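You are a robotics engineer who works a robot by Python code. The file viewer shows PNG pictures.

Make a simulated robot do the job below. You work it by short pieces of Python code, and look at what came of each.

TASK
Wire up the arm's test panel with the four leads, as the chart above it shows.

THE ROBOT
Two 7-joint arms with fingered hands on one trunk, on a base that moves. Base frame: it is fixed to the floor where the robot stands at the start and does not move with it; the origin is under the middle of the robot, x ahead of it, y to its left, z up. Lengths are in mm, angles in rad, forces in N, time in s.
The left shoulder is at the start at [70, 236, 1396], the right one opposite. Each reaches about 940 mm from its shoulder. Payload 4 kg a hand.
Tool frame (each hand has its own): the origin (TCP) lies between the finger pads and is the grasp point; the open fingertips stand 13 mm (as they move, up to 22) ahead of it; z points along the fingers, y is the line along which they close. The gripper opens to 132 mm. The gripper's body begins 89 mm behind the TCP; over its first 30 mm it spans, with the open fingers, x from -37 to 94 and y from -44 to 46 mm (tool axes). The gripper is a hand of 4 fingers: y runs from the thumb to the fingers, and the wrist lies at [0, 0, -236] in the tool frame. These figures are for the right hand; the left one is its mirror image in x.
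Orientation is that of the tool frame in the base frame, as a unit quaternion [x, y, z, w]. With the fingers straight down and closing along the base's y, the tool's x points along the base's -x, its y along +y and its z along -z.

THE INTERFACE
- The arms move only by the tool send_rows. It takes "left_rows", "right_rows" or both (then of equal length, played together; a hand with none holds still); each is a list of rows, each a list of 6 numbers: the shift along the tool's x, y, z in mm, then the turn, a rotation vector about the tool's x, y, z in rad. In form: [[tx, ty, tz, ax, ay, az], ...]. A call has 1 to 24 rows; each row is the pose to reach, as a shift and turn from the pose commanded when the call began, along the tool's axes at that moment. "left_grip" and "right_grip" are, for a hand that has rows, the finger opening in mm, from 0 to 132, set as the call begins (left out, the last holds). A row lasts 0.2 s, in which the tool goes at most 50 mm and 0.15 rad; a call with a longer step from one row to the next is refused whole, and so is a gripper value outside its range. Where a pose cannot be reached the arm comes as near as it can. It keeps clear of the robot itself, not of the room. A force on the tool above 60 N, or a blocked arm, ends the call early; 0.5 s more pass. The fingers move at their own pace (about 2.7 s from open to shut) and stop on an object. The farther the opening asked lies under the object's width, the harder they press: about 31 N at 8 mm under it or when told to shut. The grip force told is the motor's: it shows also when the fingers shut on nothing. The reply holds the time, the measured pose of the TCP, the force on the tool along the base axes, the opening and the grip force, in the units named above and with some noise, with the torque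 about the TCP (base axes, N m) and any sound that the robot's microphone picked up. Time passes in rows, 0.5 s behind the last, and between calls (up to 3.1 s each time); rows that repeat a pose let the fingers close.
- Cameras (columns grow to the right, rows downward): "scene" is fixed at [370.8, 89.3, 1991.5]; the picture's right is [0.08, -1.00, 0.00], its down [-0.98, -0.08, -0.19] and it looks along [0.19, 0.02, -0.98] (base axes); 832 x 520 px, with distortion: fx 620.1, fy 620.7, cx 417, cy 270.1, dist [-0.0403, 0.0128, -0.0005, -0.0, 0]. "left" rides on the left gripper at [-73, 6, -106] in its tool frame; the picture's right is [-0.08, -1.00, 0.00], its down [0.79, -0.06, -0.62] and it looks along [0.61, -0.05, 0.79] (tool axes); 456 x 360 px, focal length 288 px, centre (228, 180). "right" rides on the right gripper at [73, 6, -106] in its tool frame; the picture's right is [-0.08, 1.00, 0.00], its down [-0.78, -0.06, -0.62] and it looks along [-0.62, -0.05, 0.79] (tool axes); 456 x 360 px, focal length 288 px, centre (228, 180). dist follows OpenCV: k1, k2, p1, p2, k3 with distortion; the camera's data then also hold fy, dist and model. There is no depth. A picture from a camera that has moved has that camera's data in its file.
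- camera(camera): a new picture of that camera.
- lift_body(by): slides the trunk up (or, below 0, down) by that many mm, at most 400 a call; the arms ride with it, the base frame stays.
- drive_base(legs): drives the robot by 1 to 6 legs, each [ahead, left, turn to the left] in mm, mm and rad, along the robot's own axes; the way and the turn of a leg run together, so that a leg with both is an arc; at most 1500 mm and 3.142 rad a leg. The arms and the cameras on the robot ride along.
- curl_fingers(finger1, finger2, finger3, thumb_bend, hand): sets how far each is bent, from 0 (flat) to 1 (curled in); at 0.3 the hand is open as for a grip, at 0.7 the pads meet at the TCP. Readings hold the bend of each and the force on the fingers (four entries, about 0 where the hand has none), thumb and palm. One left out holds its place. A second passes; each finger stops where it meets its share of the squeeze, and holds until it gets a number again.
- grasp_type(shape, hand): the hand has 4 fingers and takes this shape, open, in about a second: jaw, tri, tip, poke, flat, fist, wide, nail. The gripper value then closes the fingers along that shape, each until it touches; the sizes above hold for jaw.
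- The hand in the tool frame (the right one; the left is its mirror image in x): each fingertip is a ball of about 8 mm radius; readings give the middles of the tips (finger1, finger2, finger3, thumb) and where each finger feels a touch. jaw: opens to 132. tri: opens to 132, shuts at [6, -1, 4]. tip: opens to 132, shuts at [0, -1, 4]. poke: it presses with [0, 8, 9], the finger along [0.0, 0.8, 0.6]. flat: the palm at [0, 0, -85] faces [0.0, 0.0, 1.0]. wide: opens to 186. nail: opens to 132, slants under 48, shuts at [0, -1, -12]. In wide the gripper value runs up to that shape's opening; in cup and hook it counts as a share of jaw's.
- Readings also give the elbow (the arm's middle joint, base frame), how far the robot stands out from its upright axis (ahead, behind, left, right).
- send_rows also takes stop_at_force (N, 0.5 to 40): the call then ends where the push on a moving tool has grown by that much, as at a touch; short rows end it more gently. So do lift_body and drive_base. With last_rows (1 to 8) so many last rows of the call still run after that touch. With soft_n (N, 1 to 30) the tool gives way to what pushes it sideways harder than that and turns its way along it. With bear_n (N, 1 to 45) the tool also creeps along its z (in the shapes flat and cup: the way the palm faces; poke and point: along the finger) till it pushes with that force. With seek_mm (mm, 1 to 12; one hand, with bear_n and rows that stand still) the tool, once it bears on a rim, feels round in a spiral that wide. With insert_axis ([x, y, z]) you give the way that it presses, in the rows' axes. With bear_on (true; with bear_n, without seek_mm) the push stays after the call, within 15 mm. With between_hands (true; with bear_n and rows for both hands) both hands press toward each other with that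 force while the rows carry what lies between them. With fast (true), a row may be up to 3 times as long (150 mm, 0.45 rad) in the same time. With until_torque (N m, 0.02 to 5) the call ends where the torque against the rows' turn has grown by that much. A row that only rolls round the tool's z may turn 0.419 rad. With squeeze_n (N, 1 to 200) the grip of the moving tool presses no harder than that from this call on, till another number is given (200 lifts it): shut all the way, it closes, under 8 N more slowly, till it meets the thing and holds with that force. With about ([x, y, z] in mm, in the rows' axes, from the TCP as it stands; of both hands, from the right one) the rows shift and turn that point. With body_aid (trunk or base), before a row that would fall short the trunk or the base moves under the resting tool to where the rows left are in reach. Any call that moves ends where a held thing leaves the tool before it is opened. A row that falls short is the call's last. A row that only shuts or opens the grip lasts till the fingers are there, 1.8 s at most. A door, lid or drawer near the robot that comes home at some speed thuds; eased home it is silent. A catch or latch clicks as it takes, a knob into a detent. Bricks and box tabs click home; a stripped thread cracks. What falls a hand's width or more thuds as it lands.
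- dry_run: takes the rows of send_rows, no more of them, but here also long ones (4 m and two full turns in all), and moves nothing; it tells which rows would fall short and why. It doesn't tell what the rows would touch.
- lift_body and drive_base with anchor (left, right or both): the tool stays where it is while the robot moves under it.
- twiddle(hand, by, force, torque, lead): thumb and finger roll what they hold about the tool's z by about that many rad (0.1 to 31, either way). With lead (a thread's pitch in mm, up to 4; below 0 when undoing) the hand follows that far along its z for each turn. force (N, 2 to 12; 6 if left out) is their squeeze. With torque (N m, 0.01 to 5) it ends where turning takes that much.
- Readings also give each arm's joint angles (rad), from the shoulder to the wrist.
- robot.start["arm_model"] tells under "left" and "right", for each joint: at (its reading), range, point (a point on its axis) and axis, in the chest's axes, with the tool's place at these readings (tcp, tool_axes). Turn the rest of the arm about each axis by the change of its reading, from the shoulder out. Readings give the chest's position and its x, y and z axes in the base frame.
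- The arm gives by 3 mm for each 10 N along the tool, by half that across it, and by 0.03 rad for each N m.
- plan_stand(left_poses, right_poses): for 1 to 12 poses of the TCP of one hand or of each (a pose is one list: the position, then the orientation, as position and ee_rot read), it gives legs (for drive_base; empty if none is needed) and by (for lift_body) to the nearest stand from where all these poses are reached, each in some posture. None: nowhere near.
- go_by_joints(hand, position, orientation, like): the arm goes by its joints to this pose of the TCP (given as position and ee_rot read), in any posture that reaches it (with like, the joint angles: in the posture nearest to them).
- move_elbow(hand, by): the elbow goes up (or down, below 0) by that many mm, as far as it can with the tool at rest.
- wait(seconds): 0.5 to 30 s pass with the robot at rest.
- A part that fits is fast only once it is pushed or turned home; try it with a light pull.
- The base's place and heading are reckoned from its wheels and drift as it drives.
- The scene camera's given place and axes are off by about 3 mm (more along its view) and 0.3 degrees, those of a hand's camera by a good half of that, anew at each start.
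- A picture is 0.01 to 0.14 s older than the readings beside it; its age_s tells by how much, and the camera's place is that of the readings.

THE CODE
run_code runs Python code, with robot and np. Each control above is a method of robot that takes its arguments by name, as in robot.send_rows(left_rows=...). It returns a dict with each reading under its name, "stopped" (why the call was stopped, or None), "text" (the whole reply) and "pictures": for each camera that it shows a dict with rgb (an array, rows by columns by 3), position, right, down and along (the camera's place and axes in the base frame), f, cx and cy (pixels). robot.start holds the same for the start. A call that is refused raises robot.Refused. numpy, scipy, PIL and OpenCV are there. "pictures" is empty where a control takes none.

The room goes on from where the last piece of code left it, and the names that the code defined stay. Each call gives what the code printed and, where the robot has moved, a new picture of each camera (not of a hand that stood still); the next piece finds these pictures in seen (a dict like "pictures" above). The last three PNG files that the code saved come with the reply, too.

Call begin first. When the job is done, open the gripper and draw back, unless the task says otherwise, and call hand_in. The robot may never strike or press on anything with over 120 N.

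Request:
begin()

```text
The code runs in /workdir/runs/start0.
t: 0.0
left_position: [445.2, 370.8, 1244.5]
left_ee_rot: [0.0, 1.0, 0.0, -0.001]
left_wrist_force: [0.1, 0.6, -0.1]
left_ft_torque: [-0.01, 0.01, -0.01]
left_gripper_width: 131.4
left_gripper_force: 0.0
left_shape: jaw
left_bend: [0.3, 0.3, 0.3, 0.3]
left_finger forces: [0.0, 0.1, 0.0, 0.1, 0.0, 0.0]
left_fingertips: [[-22.9, 74.3, 5.4], [0.2, 74.1, 5.1], [23.6, 73.7, 4.8], [-0.4, -76.2, 3.9]]
left_joint angles: [-0.29, 2.351, 0.34, 2.058, -1.122, 0.611, -2.257]
left_elbow: [171.0, 472.6, 1628.9]
right_position: [633.9, -122.8, 1317.0]
right_ee_rot: [0.0, 1.0, -0.001, -0.001]
right_wrist_force: [-0.3, 0.1, -0.6]
right_ft_torque: [-0.02, 0.01, -0.01]
right_gripper_width: 132.0
right_gripper_force: 0.1
right_shape: jaw
right_bend: [0.3, 0.3, 0.3, 0.3]
right_finger forces: [0.0, 0.1, 0.0, 0.0, 0.1, 0.0]
right_fingertips: [[22.7, 74.0, 4.6], [0.1, 73.9, 5.0], [-23.4, 73.8, 5.2], [-0.1, -75.1, 4.5]]
right_joint angles: [2.251, 0.07, -2.269, 1.018, -1.461, 0.892, 0.747]
right_elbow: [353.4, -235.8, 1597.6]
trunk travel left (down, up): [-875.0, 65.0]
robot x, y, heading: [0.2, -2.3, 0.002]
stands out: [689.0, 288.0, 561.0, 318.0]
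chest position: [5.6, 2.1, 1395.3]
chest axes: [[1.0, 0.0, -0.0035], [0.0, 1.0, -0.0012], [0.0035, 0.0012, 1.0]]
at 0 s; pictures: scene, right, left
```

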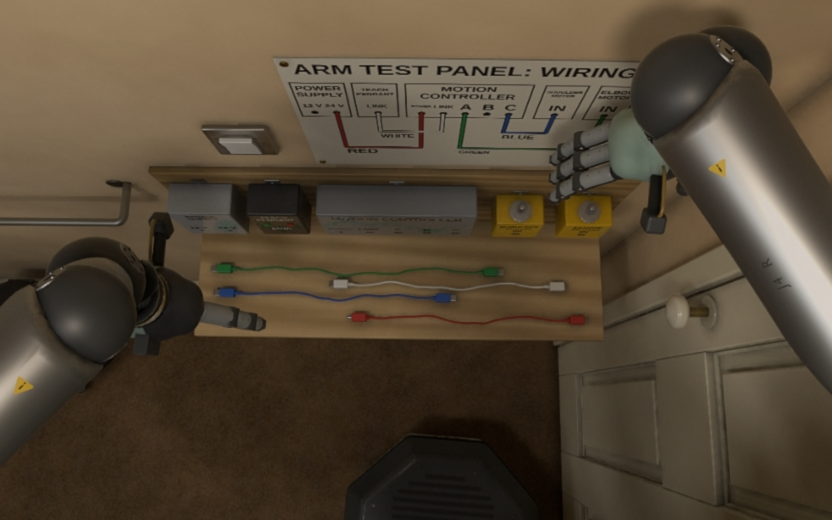

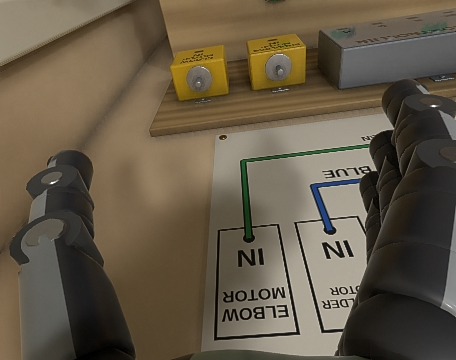

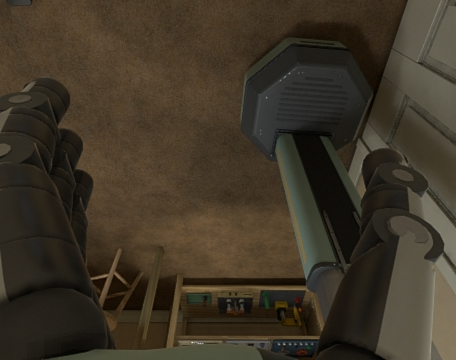

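```python
from PIL import Image
import cv2
S=robot.start
print(S.keys())
for k,p in S['pictures'].items():
    print(k,{a:b for a,b in p.items() if a!='rgb'})
print(S['arm_model'])
im=S['pictures']['scene']['rgb']
def crop(im,x0,y0,x1,y1,s,name):
    Image.fromarray(im[y0:y1,x0:x1]).resize(((x1-x0)*s,(y1-y0)*s),Image.BICUBIC).save(name)
crop(im,270,50,650,180,4,'a.png')
crop(im,150,160,410,345,5,'b.png')
crop(im,390,160,650,345,5,'c.png')
```

```text
dict_keys(['stopped', 'text', 't', 'left_position', 'left_ee_rot', 'left_wrist_force', 'left_ft_torque', 'left_gripper_width', 'left_gripper_force', 'left_shape', 'left_bend', 'left_finger forces', 'left_fingertips', 'left_joint angles', 'left_elbow', 'right_position', 'right_ee_rot', 'right_wrist_force', 'right_ft_torque', 'right_gripper_width', 'right_gripper_force', 'right_shape', 'right_bend', 'right_finger forces', 'right_fingertips', 'right_joint angles', 'right_elbow', 'trunk travel left (down, up)', 'robot x, y, heading', 'stands out', 'chest position', 'chest axes', 'pictures', 'arm_model'])
scene {'position': array([ 370.8,   89.3, 1991.5]), 'right': array([ 0.0809, -0.9967,  0.    ]), 'down': array([-0.9778, -0.0793, -0.1939]), 'along': array([ 0.1932,  0.0157, -0.981 ]), 'f': 620.1, 'cx': 417.0, 'cy': 270.1, 'fy': 620.7, 'dist': array([-0.0403,  0.0128, -0.0005, -0.    ,  0.    ]), 'model': 'radial', 'age_s': 0.023}
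right {'position': array([ 560.8, -115.4, 1423.3]), 'right': array([7.600e-02, 9.971e-01, 5.000e-04]), 'down': array([ 0.785 , -0.0601,  0.6166]), 'along': array([ 0.6149, -0.0464, -0.7873]), 'f': 287.9, 'cx': 228.0, 'cy': 180.0, 'age_s': 0.05}
left {'position': array([ 517.4,  376. , 1351.7]), 'right': array([ 7.690e-02, -9.971e-01,  6.000e-04]), 'down': array([-0.7847, -0.0601,  0.6169]), 'along': array([-0.6151, -0.0479, -0.7871]), 'f': 287.9, 'cx': 228.0, 'cy': 180.0, 'age_s': 0.036}
{'left': {'at': [-0.29042, 2.35078, 0.33964, 2.05827, -1.12207, 0.61069, -2.25601], 'range': [[-1.15192, 2.96706], [-0.40143, 2.56563], [-2.56563, 2.56563], [0.03491, 2.51327], [-1.46608, 1.46608], [-2.00713, 2.00713], [-3.00197, 3.00197]], 'point': [[65.1, 160.6, 0.7], [65.1, 233.8, 0.8], [85.8, 307.8, 71.2], [164.7, 473.1, 234.1], [398.8, 338.2, 153.8], [434.1, 366.8, 89.8], [434.4, 366.9, 34.8]], 'axis': [[0.0, -1.0, -0.0012], [0.9591, 0.0003, -0.2829], [-0.199, -0.7102, -0.6754], [0.1299, 0.6639, -0.7364], [-0.6307, -0.5177, -0.578], [-0.633, 0.7742, -0.0027], [-0.006, -0.0014, 1.0]], 'slides': [False, False, False, False, False, False, False], 'tcp': [435.5, 367.2, -146.6], 'tool_axes': [[-1.0, -0.0002, -0.006], [-0.0002, 1.0, 0.0014], [0.006, 0.0014, -1.0]]}, 'right': {'at': [2.2513, 0.07051, -2.26945, 1.01805, -1.46102, 0.89151, 0.74683], 'range': [[-1.15192, 2.96706], [-0.40143, 2.56563], [-2.56563, 2.56563], [0.03491, 2.51327], [-1.46608, 1.46608], [-2.00713, 2.00713], [-3.00197, 3.00197]], 'point': [[65.1, -163.9, 0.3], [65.1, -237.2, 0.2], [145.7, -244.6, 65.9], [347.7, -238.0, 204.6], [581.6, -80.7, 211.3], [623.4, -125.4, 162.2], [623.7, -125.3, 107.2]], 'axis': [[0.0, -1.0, -0.0012], [0.632, 0.0009, -0.775], [0.7731, -0.0713, 0.6303], [-0.4487, 0.6409, 0.6228], [0.4225, -0.462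, 0.7798], [0.7335, 0.6796, 0.0052], [0.0057, 0.0014, -1.0]], 'slides': [False, False, False, False, False, False, False], 'tcp': [624.7, -125.1, -74.2], 'tool_axes': [[-1.0, -0.0004, -0.0058], [-0.0004, 1.0, 0.0014], [0.0057, 0.0014, -1.0]]}}
at 0 s; pictures: a.png, b.png, c.png
```

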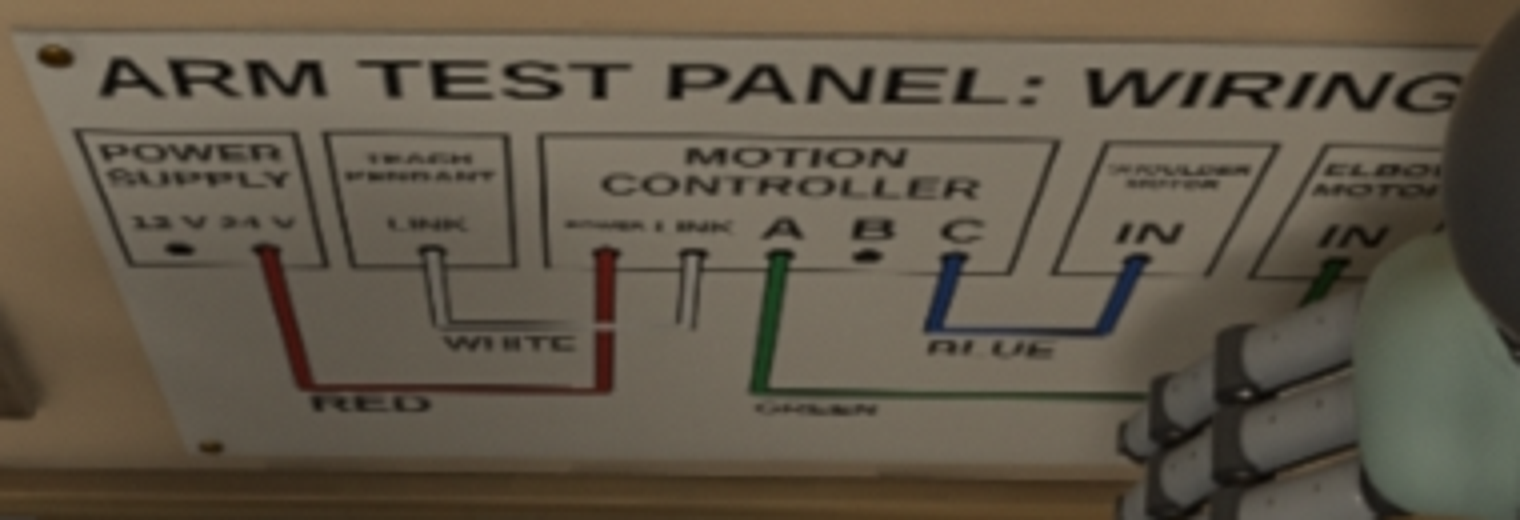

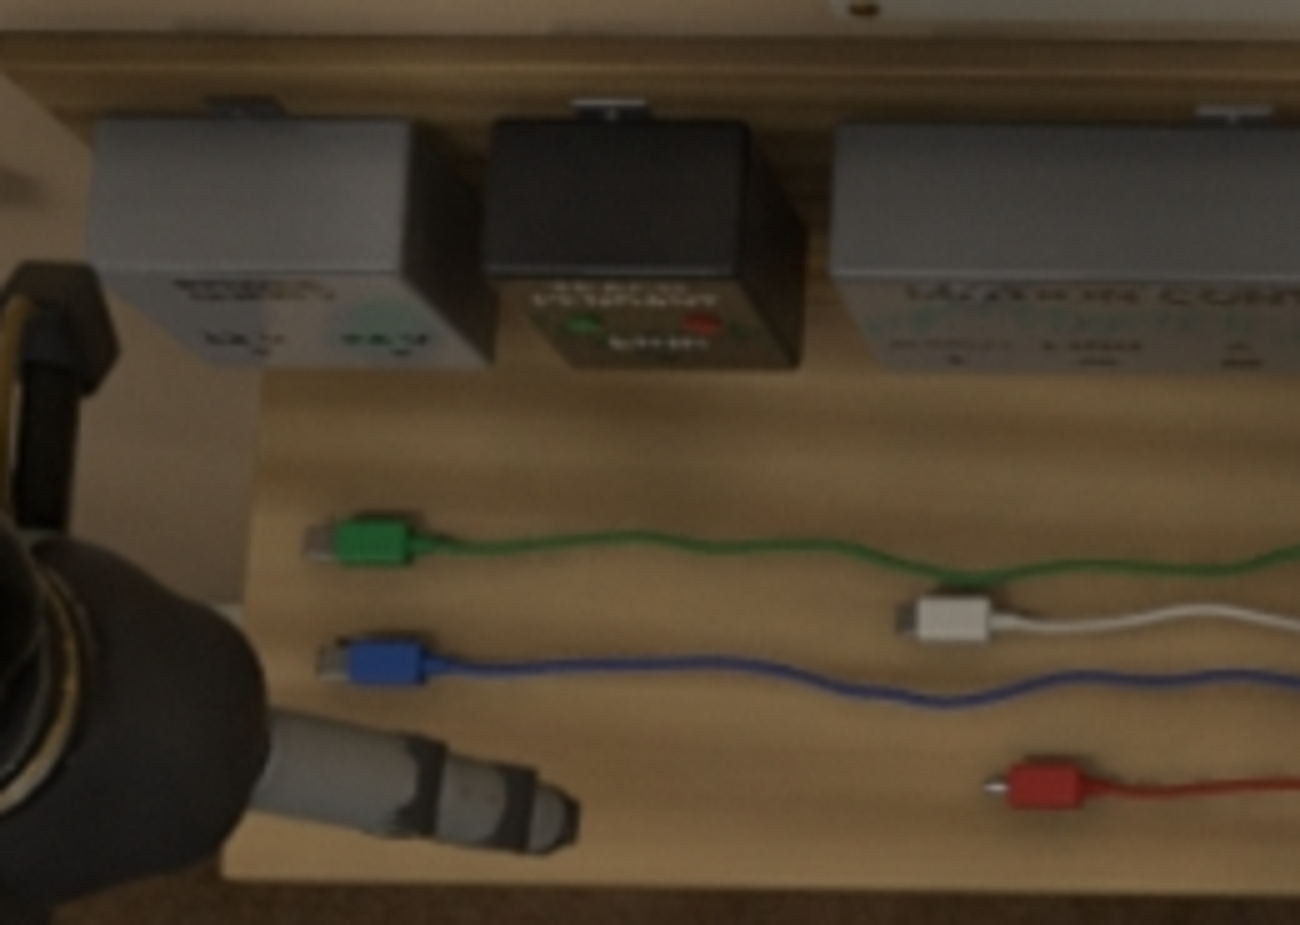

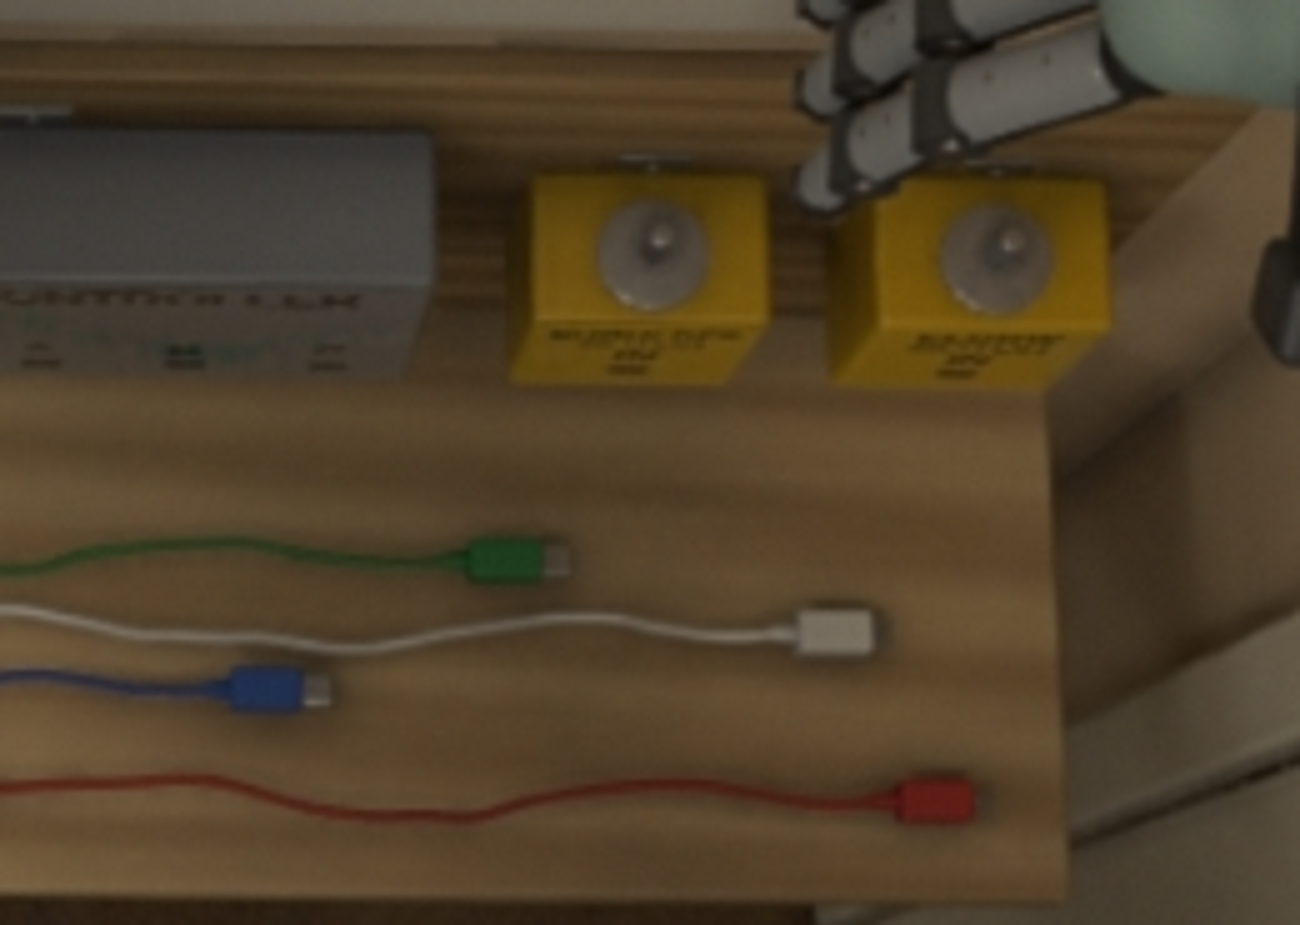

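```python
from scipy.spatial.transform import Rotation as Rot
np.set_printoptions(precision=2,suppress=True,linewidth=160)
def ray(p,u,v):
    fy=p.get('fy',p['f'])
    if 'dist' in p:
        K=np.array([[p['f'],0,p['cx']],[0,fy,p['cy']],[0,0,1]])
        x,y=cv2.undistortPoints(np.array([[[u,v]]],float),K,np.array(p['dist']))[0,0]
    else:
        x,y=(u-p['cx'])/p['f'],(v-p['cy'])/fy
    d=np.array(p['along'])+x*np.array(p['right'])+y*np.array(p['down'])
    return np.array(p['position'],float),d/np.linalg.norm(d)
def proj(p,X):
    d=np.array(X,float)-p['position']
    x,y,z=d@p['right'],d@p['down'],d@p['along']
    x/=z;y/=z
    if 'dist' in p:
        k1,k2,p1,p2,k3=p['dist'];r2=x*x+y*y
        s=1+k1*r2+k2*r2*r2+k3*r2**3
        x,y=x*s+2*p1*x*y+p2*(r2+2*x*x),y*s+p1*(r2+2*y*y)+2*p2*x*y
    return np.array([p['cx']+p['f']*x,p['cy']+p.get('fy',p['f'])*y])
def tri(*obs):
    A=np.zeros((3,3));b=np.zeros(3);R=[]
    for p,u,v in obs:
        o,d=ray(p,u,v);M=np.eye(3)-np.outer(d,d);A+=M;b+=M@o;R.append((o,M))
    X=np.linalg.solve(A,b)
    return X,[round(float(np.linalg.norm(M@(X-o))),2) for o,M in R]
def onplane(p,u,v,axis,val):
    o,d=ray(p,u,v);t=(val-o[axis])/d[axis];return o+t*d
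P0=S['pictures']
crop(P0['right']['rgb'],140,0,456,160,4,'a.png')
print(tri((P0['scene'],521.5,207.5),(P0['right'],281,72)))
print(tri((P0['scene'],592.5,208.5),(P0['right'],198,85)))
print(tri((P0['scene'],611.5,226),(P0['right'],171,66)))
print(tri((P0['scene'],476.5,217),(P0['right'],339,47)))
print(tri((P0['scene'],476,187),(P0['right'],339,88)))
```

```text
(array([ 681.18,  -54.79, 1036.13]), [6.4, 6.4])
(array([ 676.78, -160.05, 1073.64]), [6.53, 6.53])
(array([ 662.85, -199.21, 1034.86]), [6.66, 6.66])
(array([ 658.4 ,   16.83, 1033.5 ]), [4.65, 4.65])
(array([ 704.69,   20.76, 1048.06]), [5.69, 5.69])
at 0 s; pictures: a.png
```

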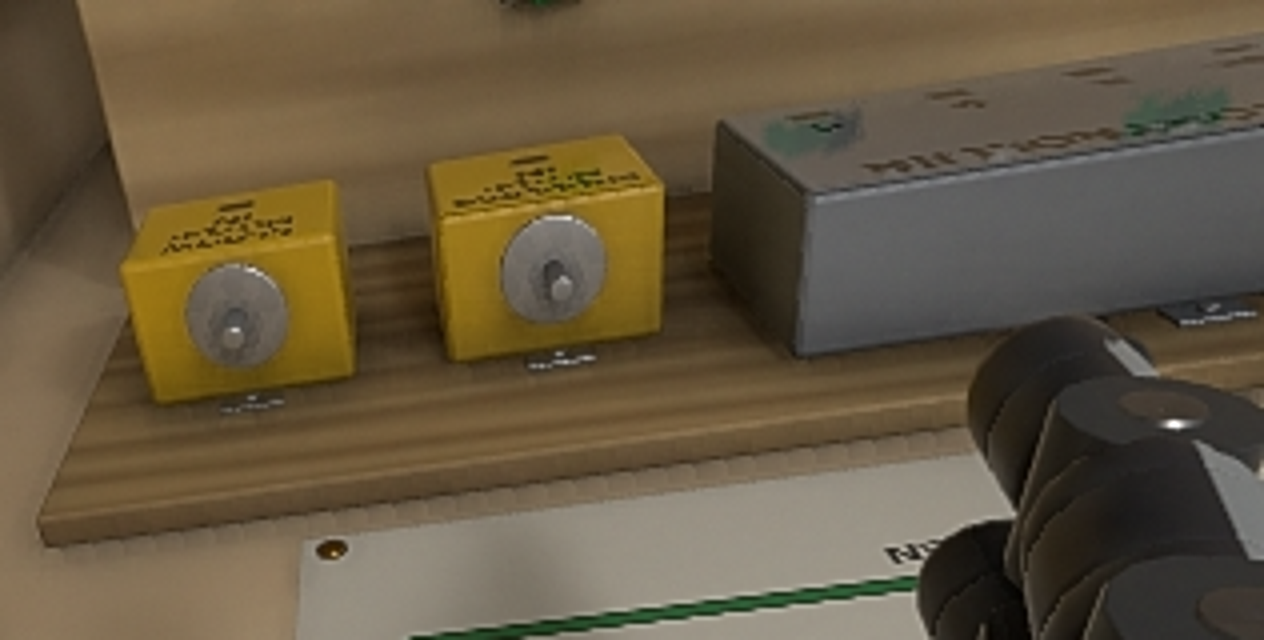

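```python
st=dict(S)
LOG=[]
def upd(r):
    global st
    st.update({k:v for k,v in r.items() if k!='pictures'})
    if r.get('stopped'): print('STOPPED:',r['stopped'])
    return r
def pose(h):
    return np.array(st[h+'_position'],float),Rot.from_quat(st[h+'_ee_rot']).as_matrix()
def ori(h,yaw,tilt,roll=0):
    # camera behind; hand points along heading yaw, tilted forward from straight down by tilt
    B=np.diag([-1.,1,-1]) if h=='right' else np.diag([1.,-1,-1])
    return Rot.from_euler('z',yaw).as_matrix()@Rot.from_euler('x',roll).as_matrix()@Rot.from_euler('y',-tilt).as_matrix()@B
def mkrows(h,p1,R1=None,step=30,astep=0.1,n=None,frm=None):
    p0,R0=frm if frm is not None else pose(h)
    if R1 is None:R1=R0
    d=R0.T@(np.array(p1,float)-p0);w=Rot.from_matrix(R0.T@R1).as_rotvec()
    if n is None:n=int(max(1,np.ceil(np.linalg.norm(d)/step),np.ceil(np.linalg.norm(w)/astep)))
    return [list(map(float,np.r_[d*i/n,w*i/n])) for i in range(1,n+1)]
def brief(h):
    p,R=pose(h)
    print(h,'t',st['t'],'p',p,'z',R[:,2],'F',st[h+'_wrist_force'],'w',st[h+'_gripper_width'],'gf',st[h+'_gripper_force'],'elbow',st[h+'_elbow'],'J',st[h+'_joint angles'],'out',st['stands out'])
def move(h,p1,R1=None,step=30,astep=0.1,grip=None,hold=0,quiet=False,**kw):
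    if R1 is None:R1=pose(h)[1]
    while True:
        rows=mkrows(h,p1,R1,step,astep)
        last=len(rows)+hold<=24
        rows=rows+[rows[-1]]*hold if last else rows[:20]
        a={h+'_rows':rows};
        if grip is not None:a[h+'_grip']=grip
        r=upd(robot.send_rows(**a,**kw))
        if last or r.get('stopped'):break
    if not quiet:brief(h)
    return r
def dry(h,p1,R1=None,n=12):
    r=robot.dry_run(**{h+'_rows':mkrows(h,p1,R1,n=n)});print(r['text']);return r
def cam(c):
    r=robot.camera(camera=c);upd(r);return r['pictures'][c]
PHI=0.07
dry('right',[480,-60,1180],ori('right',PHI,0.2))
```

```text
every row is in reach
right fingertips at the last pose, as now bent (base frame): [[452.0, 12.0, 1171.0], [474.0, 14.0, 1175.0], [497.0, 15.0, 1180.0], [484.0, -135.0, 1176.0]]
at 0 s; pictures: scene
```

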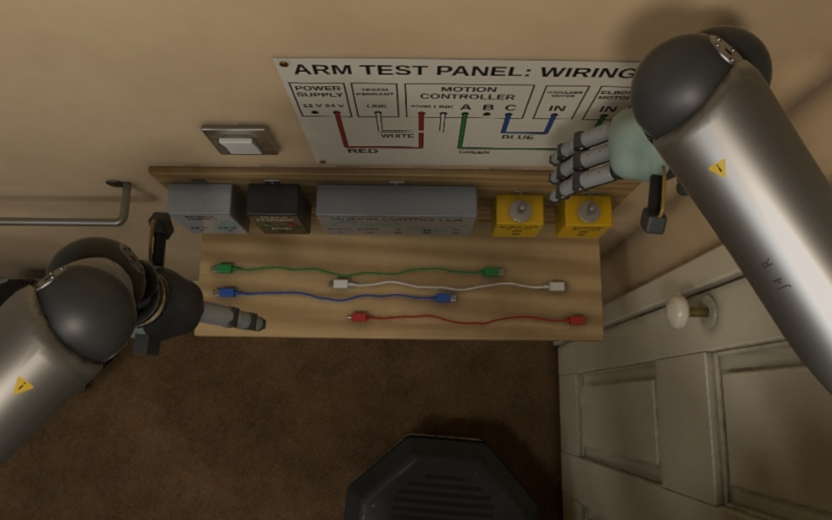

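```python
sc=P0['scene']
for uv in [(558,345),(562,515),(345,520),(410,436)]:print(onplane(sc,*uv,2,0))
for z in (900,1000):print('knob',onplane(sc,677,311,2,z))
for z in (850,900,950):print([onplane(sc,*uv,2,z) for uv in [(195,335),(603,339)]])
move('right',[580,-90,1260],ori('right',PHI,0.05))
```

```text
[ 555.77 -349.17    0.  ]
[  37.86 -382.91    0.  ]
[-29.26 277.43   0.  ]
[236.02 100.33   0.  ]
knob [ 549.13 -361.43  900.  ]
knob [ 532.8  -320.14 1000.  ]
[array([440.56, 506.69, 850.  ]), array([ 494.36, -244.68,  850.  ])]
[array([437.51, 488.41, 900.  ]), array([ 488.95, -230.05,  900.  ])]
[array([434.45, 470.13, 950.  ]), array([ 483.53, -215.42,  950.  ])]
right t 1.9 p [ 576.6  -90.5 1259.4] z [ 0.05  0.01 -1.  ] F [0.0, 0.0, -0.2] w 132.0 gf 0.0 elbow [340.3, -298.3, 1602.5] J [2.271, 0.255, -2.115, 1.532, -1.234, 0.639, 1.147] out [618.0, 288.0, 561.0, 374.0]
at 2 s; pictures: scene, right
```

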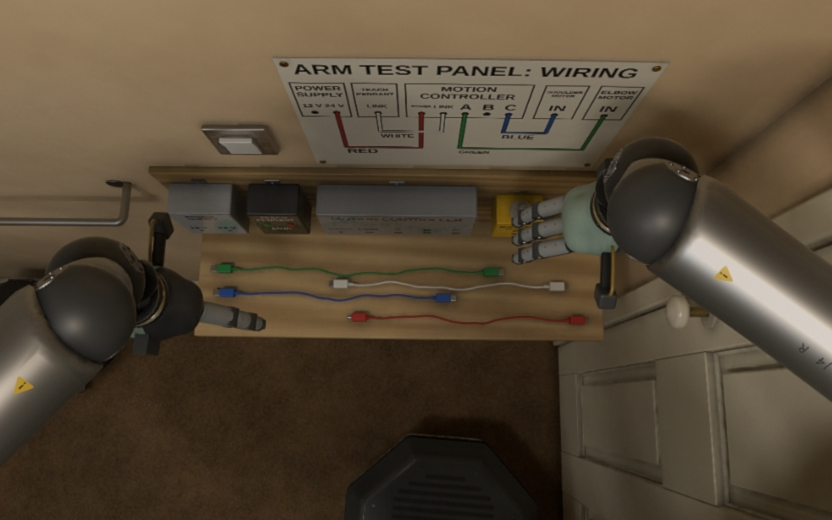

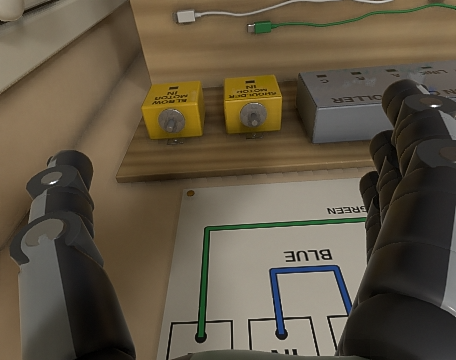

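```python
print(st['text'])
r=upd(robot.drive_base(legs=[[-25,170,0]]));print(r['text'])
```

```text
t: 1.9
left_position: [445.1, 370.9, 1244.5]
left_ee_rot: [0.0, 1.0, 0.0, -0.001]
left_wrist_force: [0.4, -1.0, 0.7]
left_ft_torque: [-0.02, -0.03, -0.02]
left_gripper_width: 131.4
left_gripper_force: 0.1
left_shape: jaw
left_bend: [0.3, 0.3, 0.3, 0.3]
left_finger forces: [0.0, 0.0, 0.0, 0.0, 0.0, 0.1]
left_fingertips: [[-22.9, 74.3, 5.4], [0.2, 74.1, 5.1], [23.6, 73.7, 4.8], [-0.4, -76.2, 3.9]]
left_joint angles: [-0.291, 2.351, 0.34, 2.056, -1.122, 0.613, -2.258]
left_elbow: [171.4, 475.3, 1626.5]
right_position: [576.6, -90.5, 1259.4]
right_ee_rot: [-0.033, 0.999, 0.002, 0.025]
right_wrist_force: [0.0, 0.0, -0.2]
right_ft_torque: [0.02, -0.01, 0.03]
right_gripper_width: 132.0
right_gripper_force: 0.0
right_shape: jaw
right_bend: [0.3, 0.3, 0.3, 0.3]
right_finger forces: [0.0, 0.0, 0.0, 0.0, 0.0, 0.0]
right_fingertips: [[22.7, 74.0, 4.6], [0.1, 73.9, 5.0], [-23.4, 73.8, 5.2], [-0.1, -75.1, 4.5]]
right_joint angles: [2.271, 0.255, -2.115, 1.532, -1.234, 0.639, 1.147]
right_elbow: [340.3, -298.3, 1602.5]
right joints allow a turn about the tool's z of: [1.92, -4.363]
the right forearm leant on something, up to 4 N
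trunk travel left (down, up): [-875.0, 65.0]
robot x, y, heading: [0.2, -2.3, 0.002]
stands out: [618.0, 288.0, 561.0, 374.0]
chest position: [5.2, 2.1, 1394.8]
chest axes: [[1.0, 0.0, -0.0032], [0.0, 1.0, -0.0012], [0.0032, 0.0012, 1.0]]
t: 4.0
left_position: [421.1, 543.4, 1243.9]
left_ee_rot: [0.0, 1.0, -0.001, -0.001]
left_wrist_force: [0.5, -0.6, 0.7]
left_ft_torque: [0.0, 0.02, -0.01]
left_gripper_width: 131.4
left_gripper_force: 0.2
left_shape: jaw
left_bend: [0.3, 0.3, 0.3, 0.3]
left_finger forces: [0.0, 0.0, 0.0, 0.1, 0.1, 0.0]
left_fingertips: [[-22.9, 74.3, 5.4], [0.2, 74.1, 5.1], [23.6, 73.7, 4.8], [-0.4, -76.2, 3.9]]
left_joint angles: [-0.291, 2.351, 0.339, 2.054, -1.122, 0.613, -2.258]
left_elbow: [144.5, 644.9, 1627.4]
right_position: [551.7, 81.9, 1260.4]
right_ee_rot: [-0.032, 0.999, 0.001, 0.025]
right_wrist_force: [-0.2, 0.8, 0.5]
right_ft_torque: [-0.01, -0.02, 0.0]
right_gripper_width: 132.0
right_gripper_force: 0.1
right_shape: jaw
right_bend: [0.3, 0.3, 0.3, 0.3]
right_finger forces: [0.1, 0.0, 0.0, 0.1, 0.0, 0.0]
right_fingertips: [[22.7, 74.0, 4.6], [0.1, 73.9, 5.0], [-23.4, 73.8, 5.2], [-0.1, -75.1, 4.5]]
right_joint angles: [2.271, 0.255, -2.115, 1.531, -1.236, 0.639, 1.145]
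right_elbow: [319.1, -126.6, 1603.4]
trunk travel left (down, up): [-875.0, 65.0]
robot x, y, heading: [-23.1, 170.4, -0.006]
stands out: [618.0, 288.0, 563.0, 372.0]
chest position: [-19.4, 174.3, 1395.2]
chest axes: [[1.0, -0.0007, -0.0031], [0.0007, 1.0, -0.0024], [0.0031, 0.0024, 1.0]]
at 4 s; pictures: scene, right, left
```

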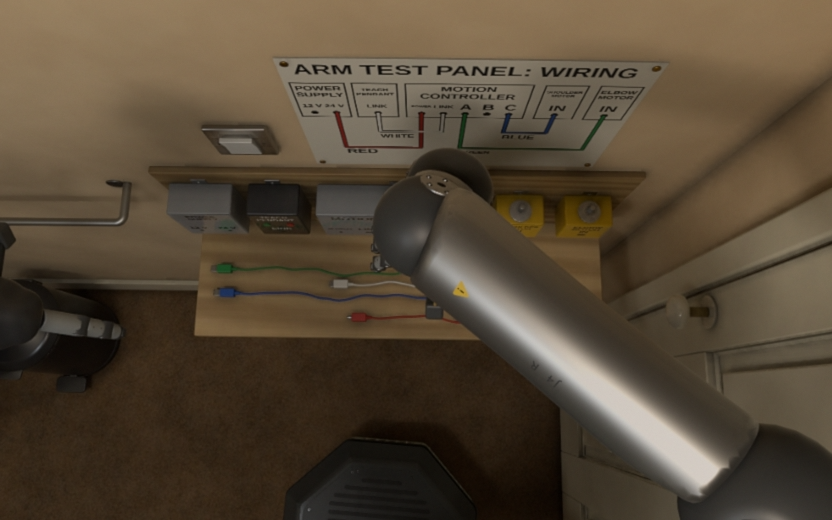

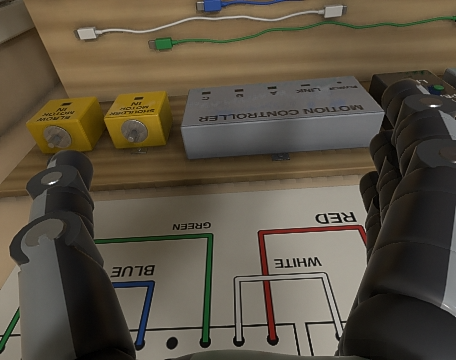

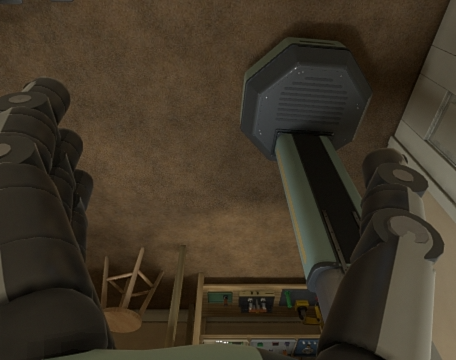

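```python
KNOWN=('t:','left_','right_','trunk travel','robot x','stands out','chest ')
def upd(r):
    st.update({k:v for k,v in r.items() if k!='pictures'})
    if r.get('stopped'): print('STOPPED:',r['stopped'])
    for l in r['text'].split('\n'):
        if l.strip() and not l.startswith(KNOWN) and 'joints allow' not in l: print('  >>',l)
    if st['robot x, y, heading'][1]-st['stands out'][3]<-320: print('  !! NEAR DOOR',st['stands out'])
    return r
R1=seen['right']
crop(R1['rgb'],20,0,240,160,6,'a.png');crop(R1['rgb'],236,0,456,160,6,'b.png')
for nm,a,b in [('white R',(557.5,286.5),(86,33)),('green R',(491,272),(163,44)),('white L',(340.5,284),(333,12)),('blue R',(443.5,298),(211,5)),
  ('C',(455.5,233.5),(206,93.5)),('B',(427,233),(239,90.5)),('A',(398.3,232.5),(272,88)),('LINK',(370,232),(305,85)),('POWER',(341.5,232),(338,83)),('sh',(515.5,234),(140,98)),('el',(581,234.7),(67,103))]:
    print(nm,tri((sc,*a),(R1,*b)))
```

```text
white R (array([ 596.7 , -160.63,  826.9 ]), [6.7, 6.7])
green R (array([603.88, -24.73, 874.78]), [6.8, 6.8])
white L (array([564.03, 245.61, 858.74]), [7.81, 7.81])
blue R (array([ 511.64,   66.19, 1111.37]), [6.4, 6.4])
C (array([ 628.79,   50.73, 1016.68]), [3.26, 3.26])
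B (array([ 623.05,   94.45, 1024.23]), [0.81, 0.81])
A (array([ 624.15,  138.75, 1013.07]), [1.87, 1.87])
LINK (array([628.15, 186.1 , 992.18]), [3.43, 3.43])
POWER (array([629.54, 234.76, 979.19]), [5.29, 5.29])
sh (array([654.37, -52.69, 962.96]), [6.49, 6.49])
el (array([ 667.62, -170.93,  946.63]), [5.99, 5.99])
at 4 s; pictures: a.png, b.png
```

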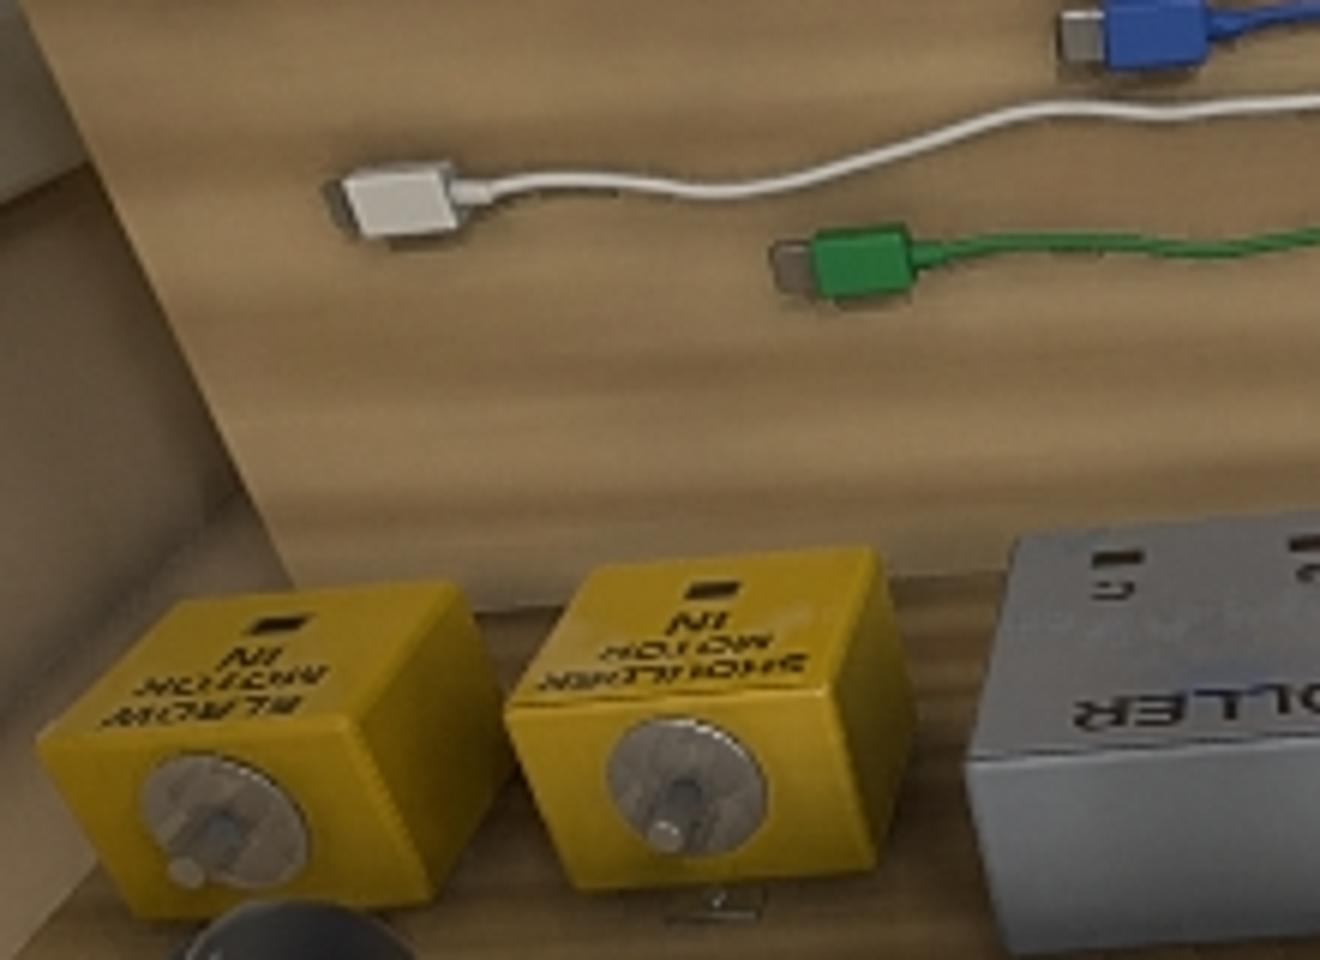

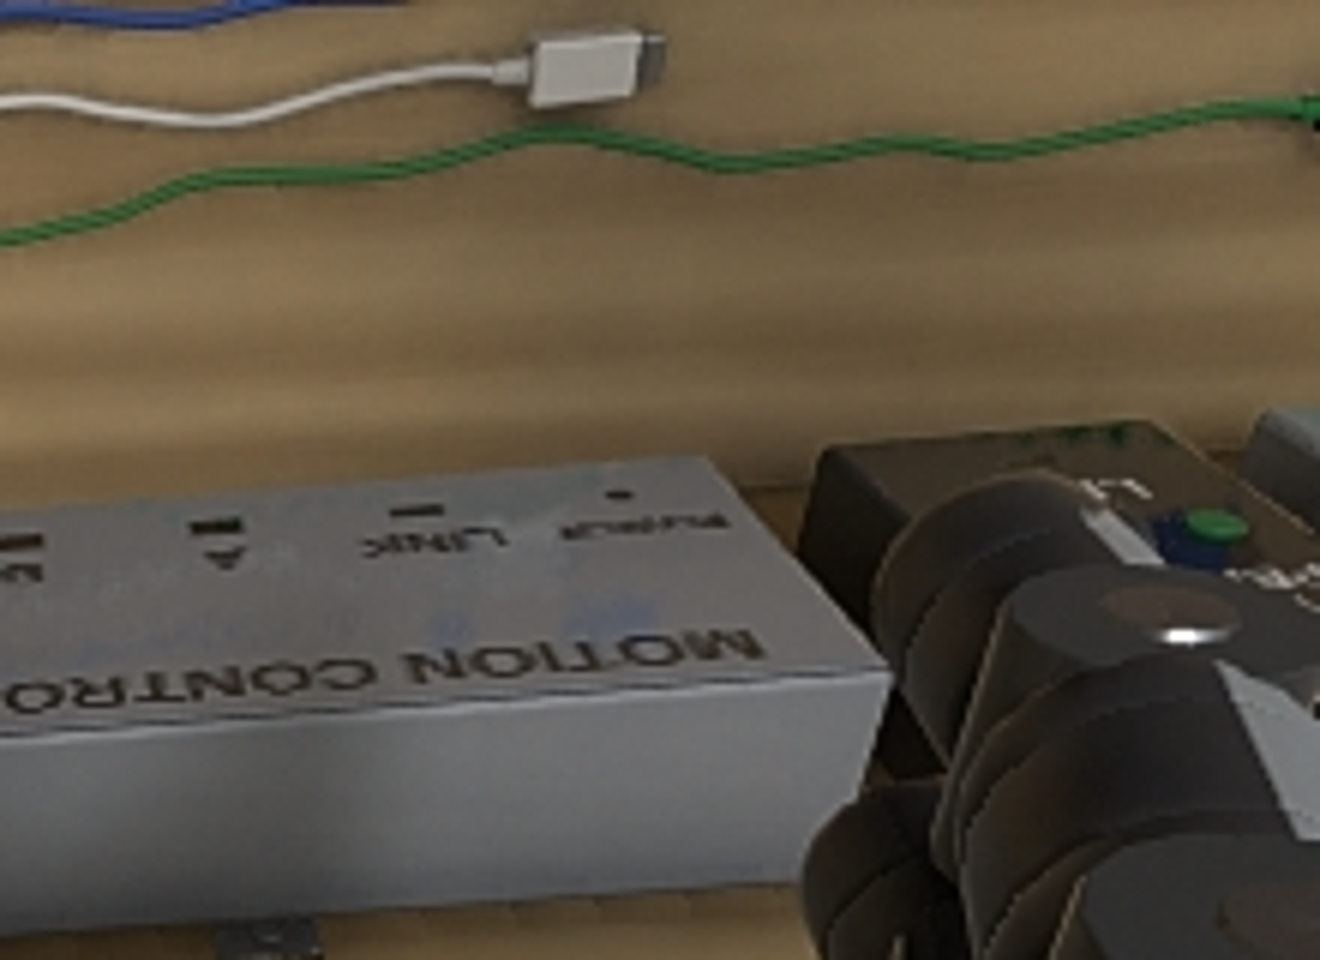

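```python
V=[R1]
r=move('right',[500,110,1250],ori('right',PHI,0.2))
r=upd(robot.lift_body(by=-150));brief('right')
V.append(cam('right'))
r=move('right',[500,130,1050],ori('right',PHI,0.45))
V.append(cam('right'))
def up(p,s=3,name='a.png',rot=True):
    im=p['rgb']
    if rot: im=im[::-1,::-1]
    Image.fromarray(np.ascontiguousarray(im)).resize((456*s,360*s),Image.BICUBIC).save(name)
up(V[1],3,'a.png',False);up(V[2],3,'b.png',False)
```

```text
right t 4.9 p [ 501.2  109.1 1250.2] z [ 0.2   0.02 -0.98] F [-0.2, -0.2, 0.2] w 132.0 gf 0.0 elbow [304.8, -153.7, 1606.9] J [2.288, 0.346, -1.976, 1.881, -1.194, 0.393, 1.447] out [554.0, 288.0, 561.0, 395.0]
right t 7.3 p [ 500.3  107.6 1101.2] z [ 0.2   0.02 -0.98] F [-1.1, -0.4, -0.6] w 132.0 gf 0.0 elbow [302.9, -153.9, 1459.5] J [2.297, 0.342, -1.99, 1.881, -1.18, 0.398, 1.447] out [553.0, 288.0, 561.0, 395.0]
  >> taken
right t 8.8 p [ 501.2  131.5 1048.7] z [ 0.43  0.02 -0.9 ] F [0.1, 0.2, 0.3] w 132.0 gf 0.1 elbow [325.7, -137.1, 1442.7] J [2.224, 0.29, -2.002, 2.08, -1.126, -0.012, 1.681] out [554.0, 288.0, 561.0, 379.0]
  >> taken
at 9 s; pictures: scene, right, left, a.png, b.png
```

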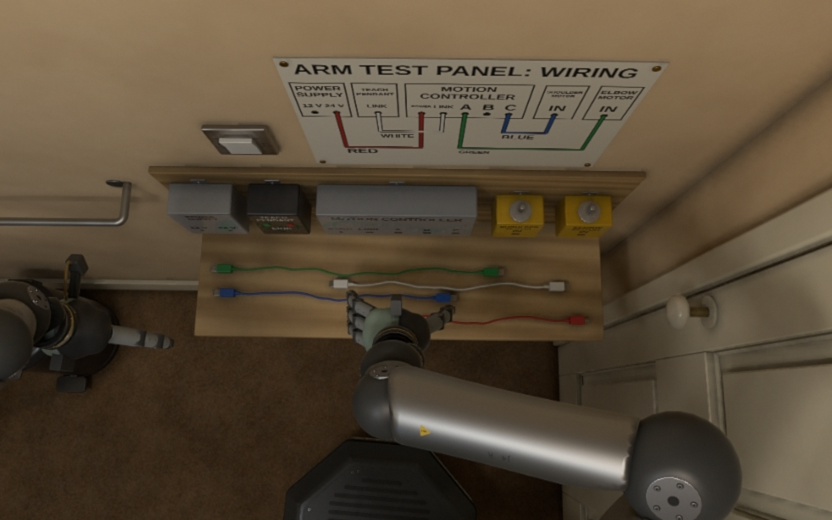

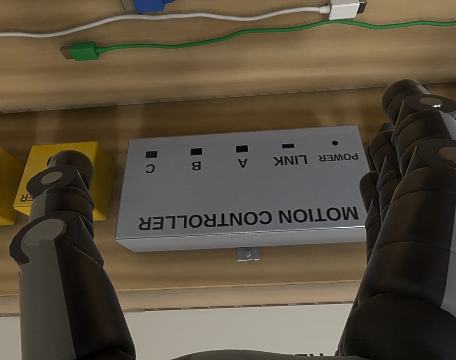

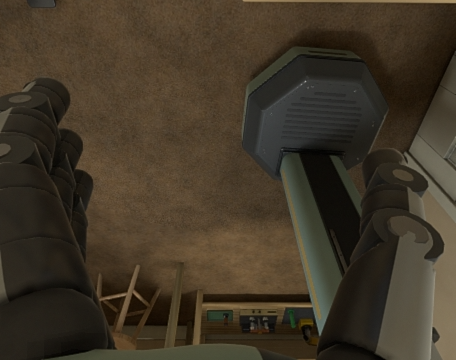

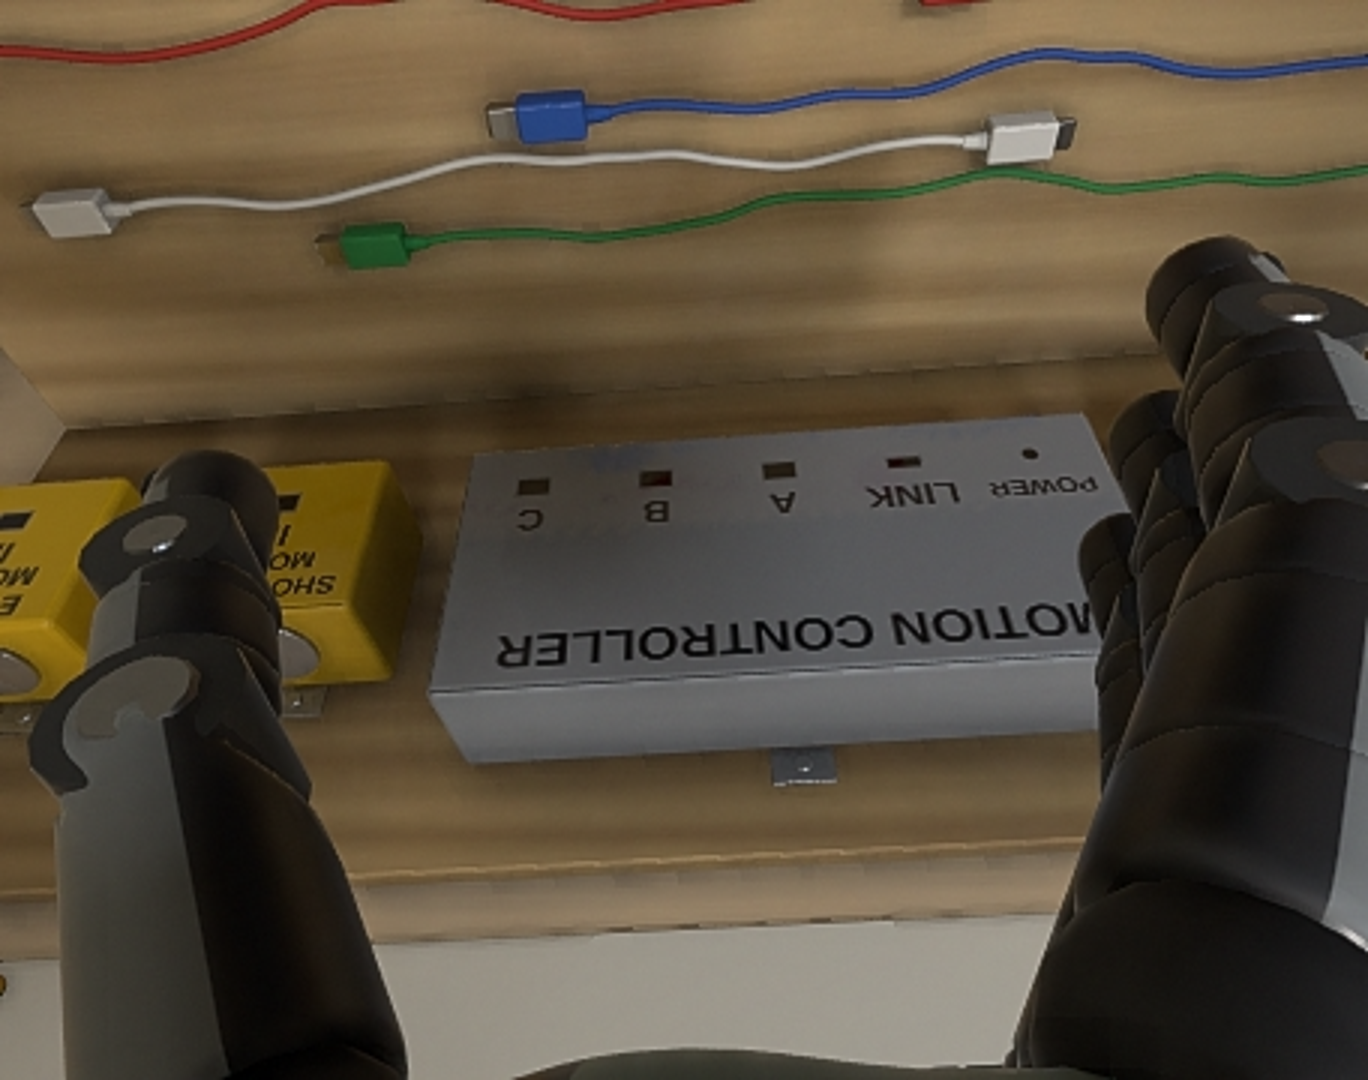

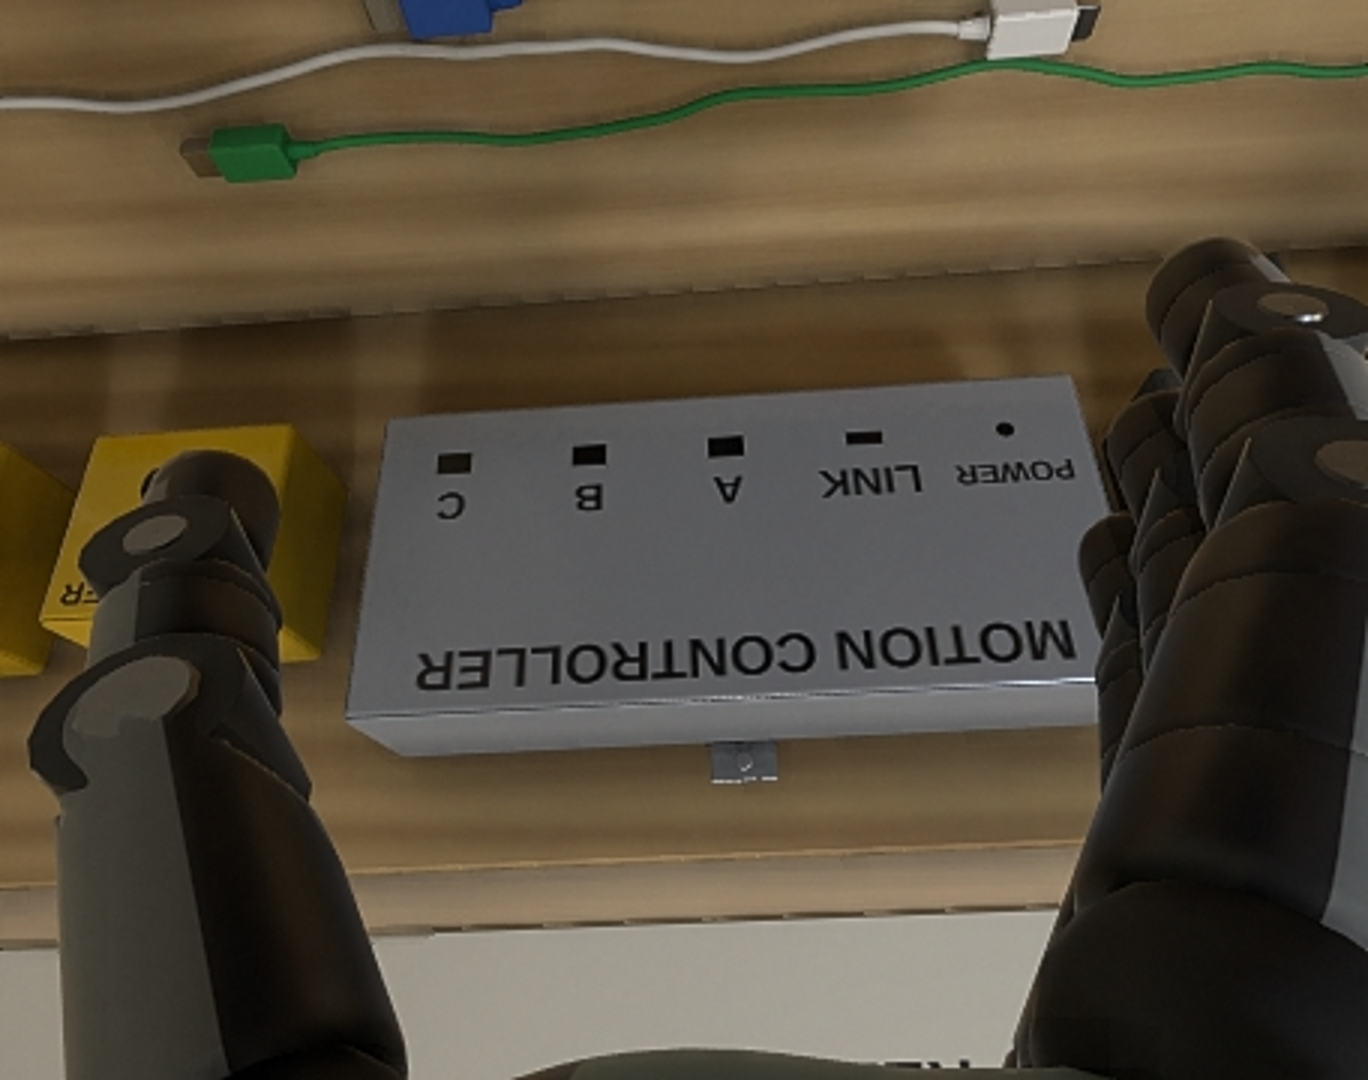

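```python
def c3(x):return (x+0.5)/3-0.5
pts={'C':[(206,93),(533,487),(454,463)],'B':[(239,90.3),(655,478),(589,454)],'A':[(271.5,87.3),(778,470),(726,446)],'LINK':[(305,84.7),(903,461),(864,437)],'POWER':[(338.7,82),(1029,453),(1005,428)],
'TLc':[(None),(430,692),(347,718)],'BRc':[None,(474,453),(388,419)],'BLc':[None,(1085,413),(1071,376)],'greenR_tip':[None,(316,250),(183,157)],'whiteL_tip':[None,(1075,132),(1097,22)]}
X={}
for k,l in pts.items():
    obs=[]
    for i,q in enumerate(l):
        if q is None:continue
        obs.append((V[i],*(q if i==0 else map(c3,q))))
    X[k],e=tri(*obs);print(k,X[k],e)
d=X['POWER']-X['C'];print(np.arctan2(-d[0],d[1]))
```

```text
C [661.43  48.75 944.27] [0.87, 1.0, 0.17]
B [657.87  98.74 944.04] [0.58, 0.72, 0.18]
A [653.66 148.09 944.73] [1.14, 0.71, 0.45]
LINK [650.36 197.72 944.41] [0.95, 0.69, 0.33]
POWER [646.96 247.25 944.4 ] [0.98, 0.48, 0.52]
TLc [ 660.76   23.83 1039.12] [0.6, 0.6]
BRc [659.    23.38 926.06] [0.43, 0.43]
BLc [643.52 274.77 925.06] [0.23, 0.23]
greenR_tip [623.15 -56.31 826.98] [0.79, 0.79]
whiteL_tip [571.22 275.   833.59] [0.05, 0.05]
0.07279816365717619
at 9 s; pictures: none, as the robot has not moved
```

```python
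KNOWN=KNOWN+('taken',)
r=upd(robot.grasp_type(shape='tip',hand='right'));print(st['right_fingertips'],st['right_bend'])
r=move('right',[560,140,990],ori('right',PHI,0.6))
V.append(cam('right'))
r=move('right',[590,100,950],ori('right',PHI,0.8))
V.append(cam('right'))
up(V[3],3,'a.png',False);up(V[4],3,'b.png',False)
```

```text
[[22.8, 99.8, -9.5], [0.1, 73.9, 5.0], [-23.4, 99.6, -9.5], [0.2, -75.6, 3.7]] [0.03, 0.3, 0.03, 0.25]
right t 10.9 p [561.4 140.5 990.1] z [ 0.56  0.05 -0.83] F [-0.5, 0.0, 0.4] w 132.0 gf 0.1 elbow [355.1, -112.6, 1398.1] J [2.08, 0.22, -2.124, 1.969, -1.018, -0.302, 1.63] out [606.0, 288.0, 561.0, 356.0]
right t 12.1 p [589.3  99.2 951.9] z [ 0.72  0.05 -0.7 ] F [0.6, 0.1, 0.5] w 132.0 gf 0.0 elbow [364.3, -140.8, 1357.6] J [1.96, 0.3, -2.229, 2.011, -0.925, -0.677, 1.552] out [635.0, 288.0, 561.0, 387.0]
at 12 s; pictures: scene, right, a.png, b.png
```

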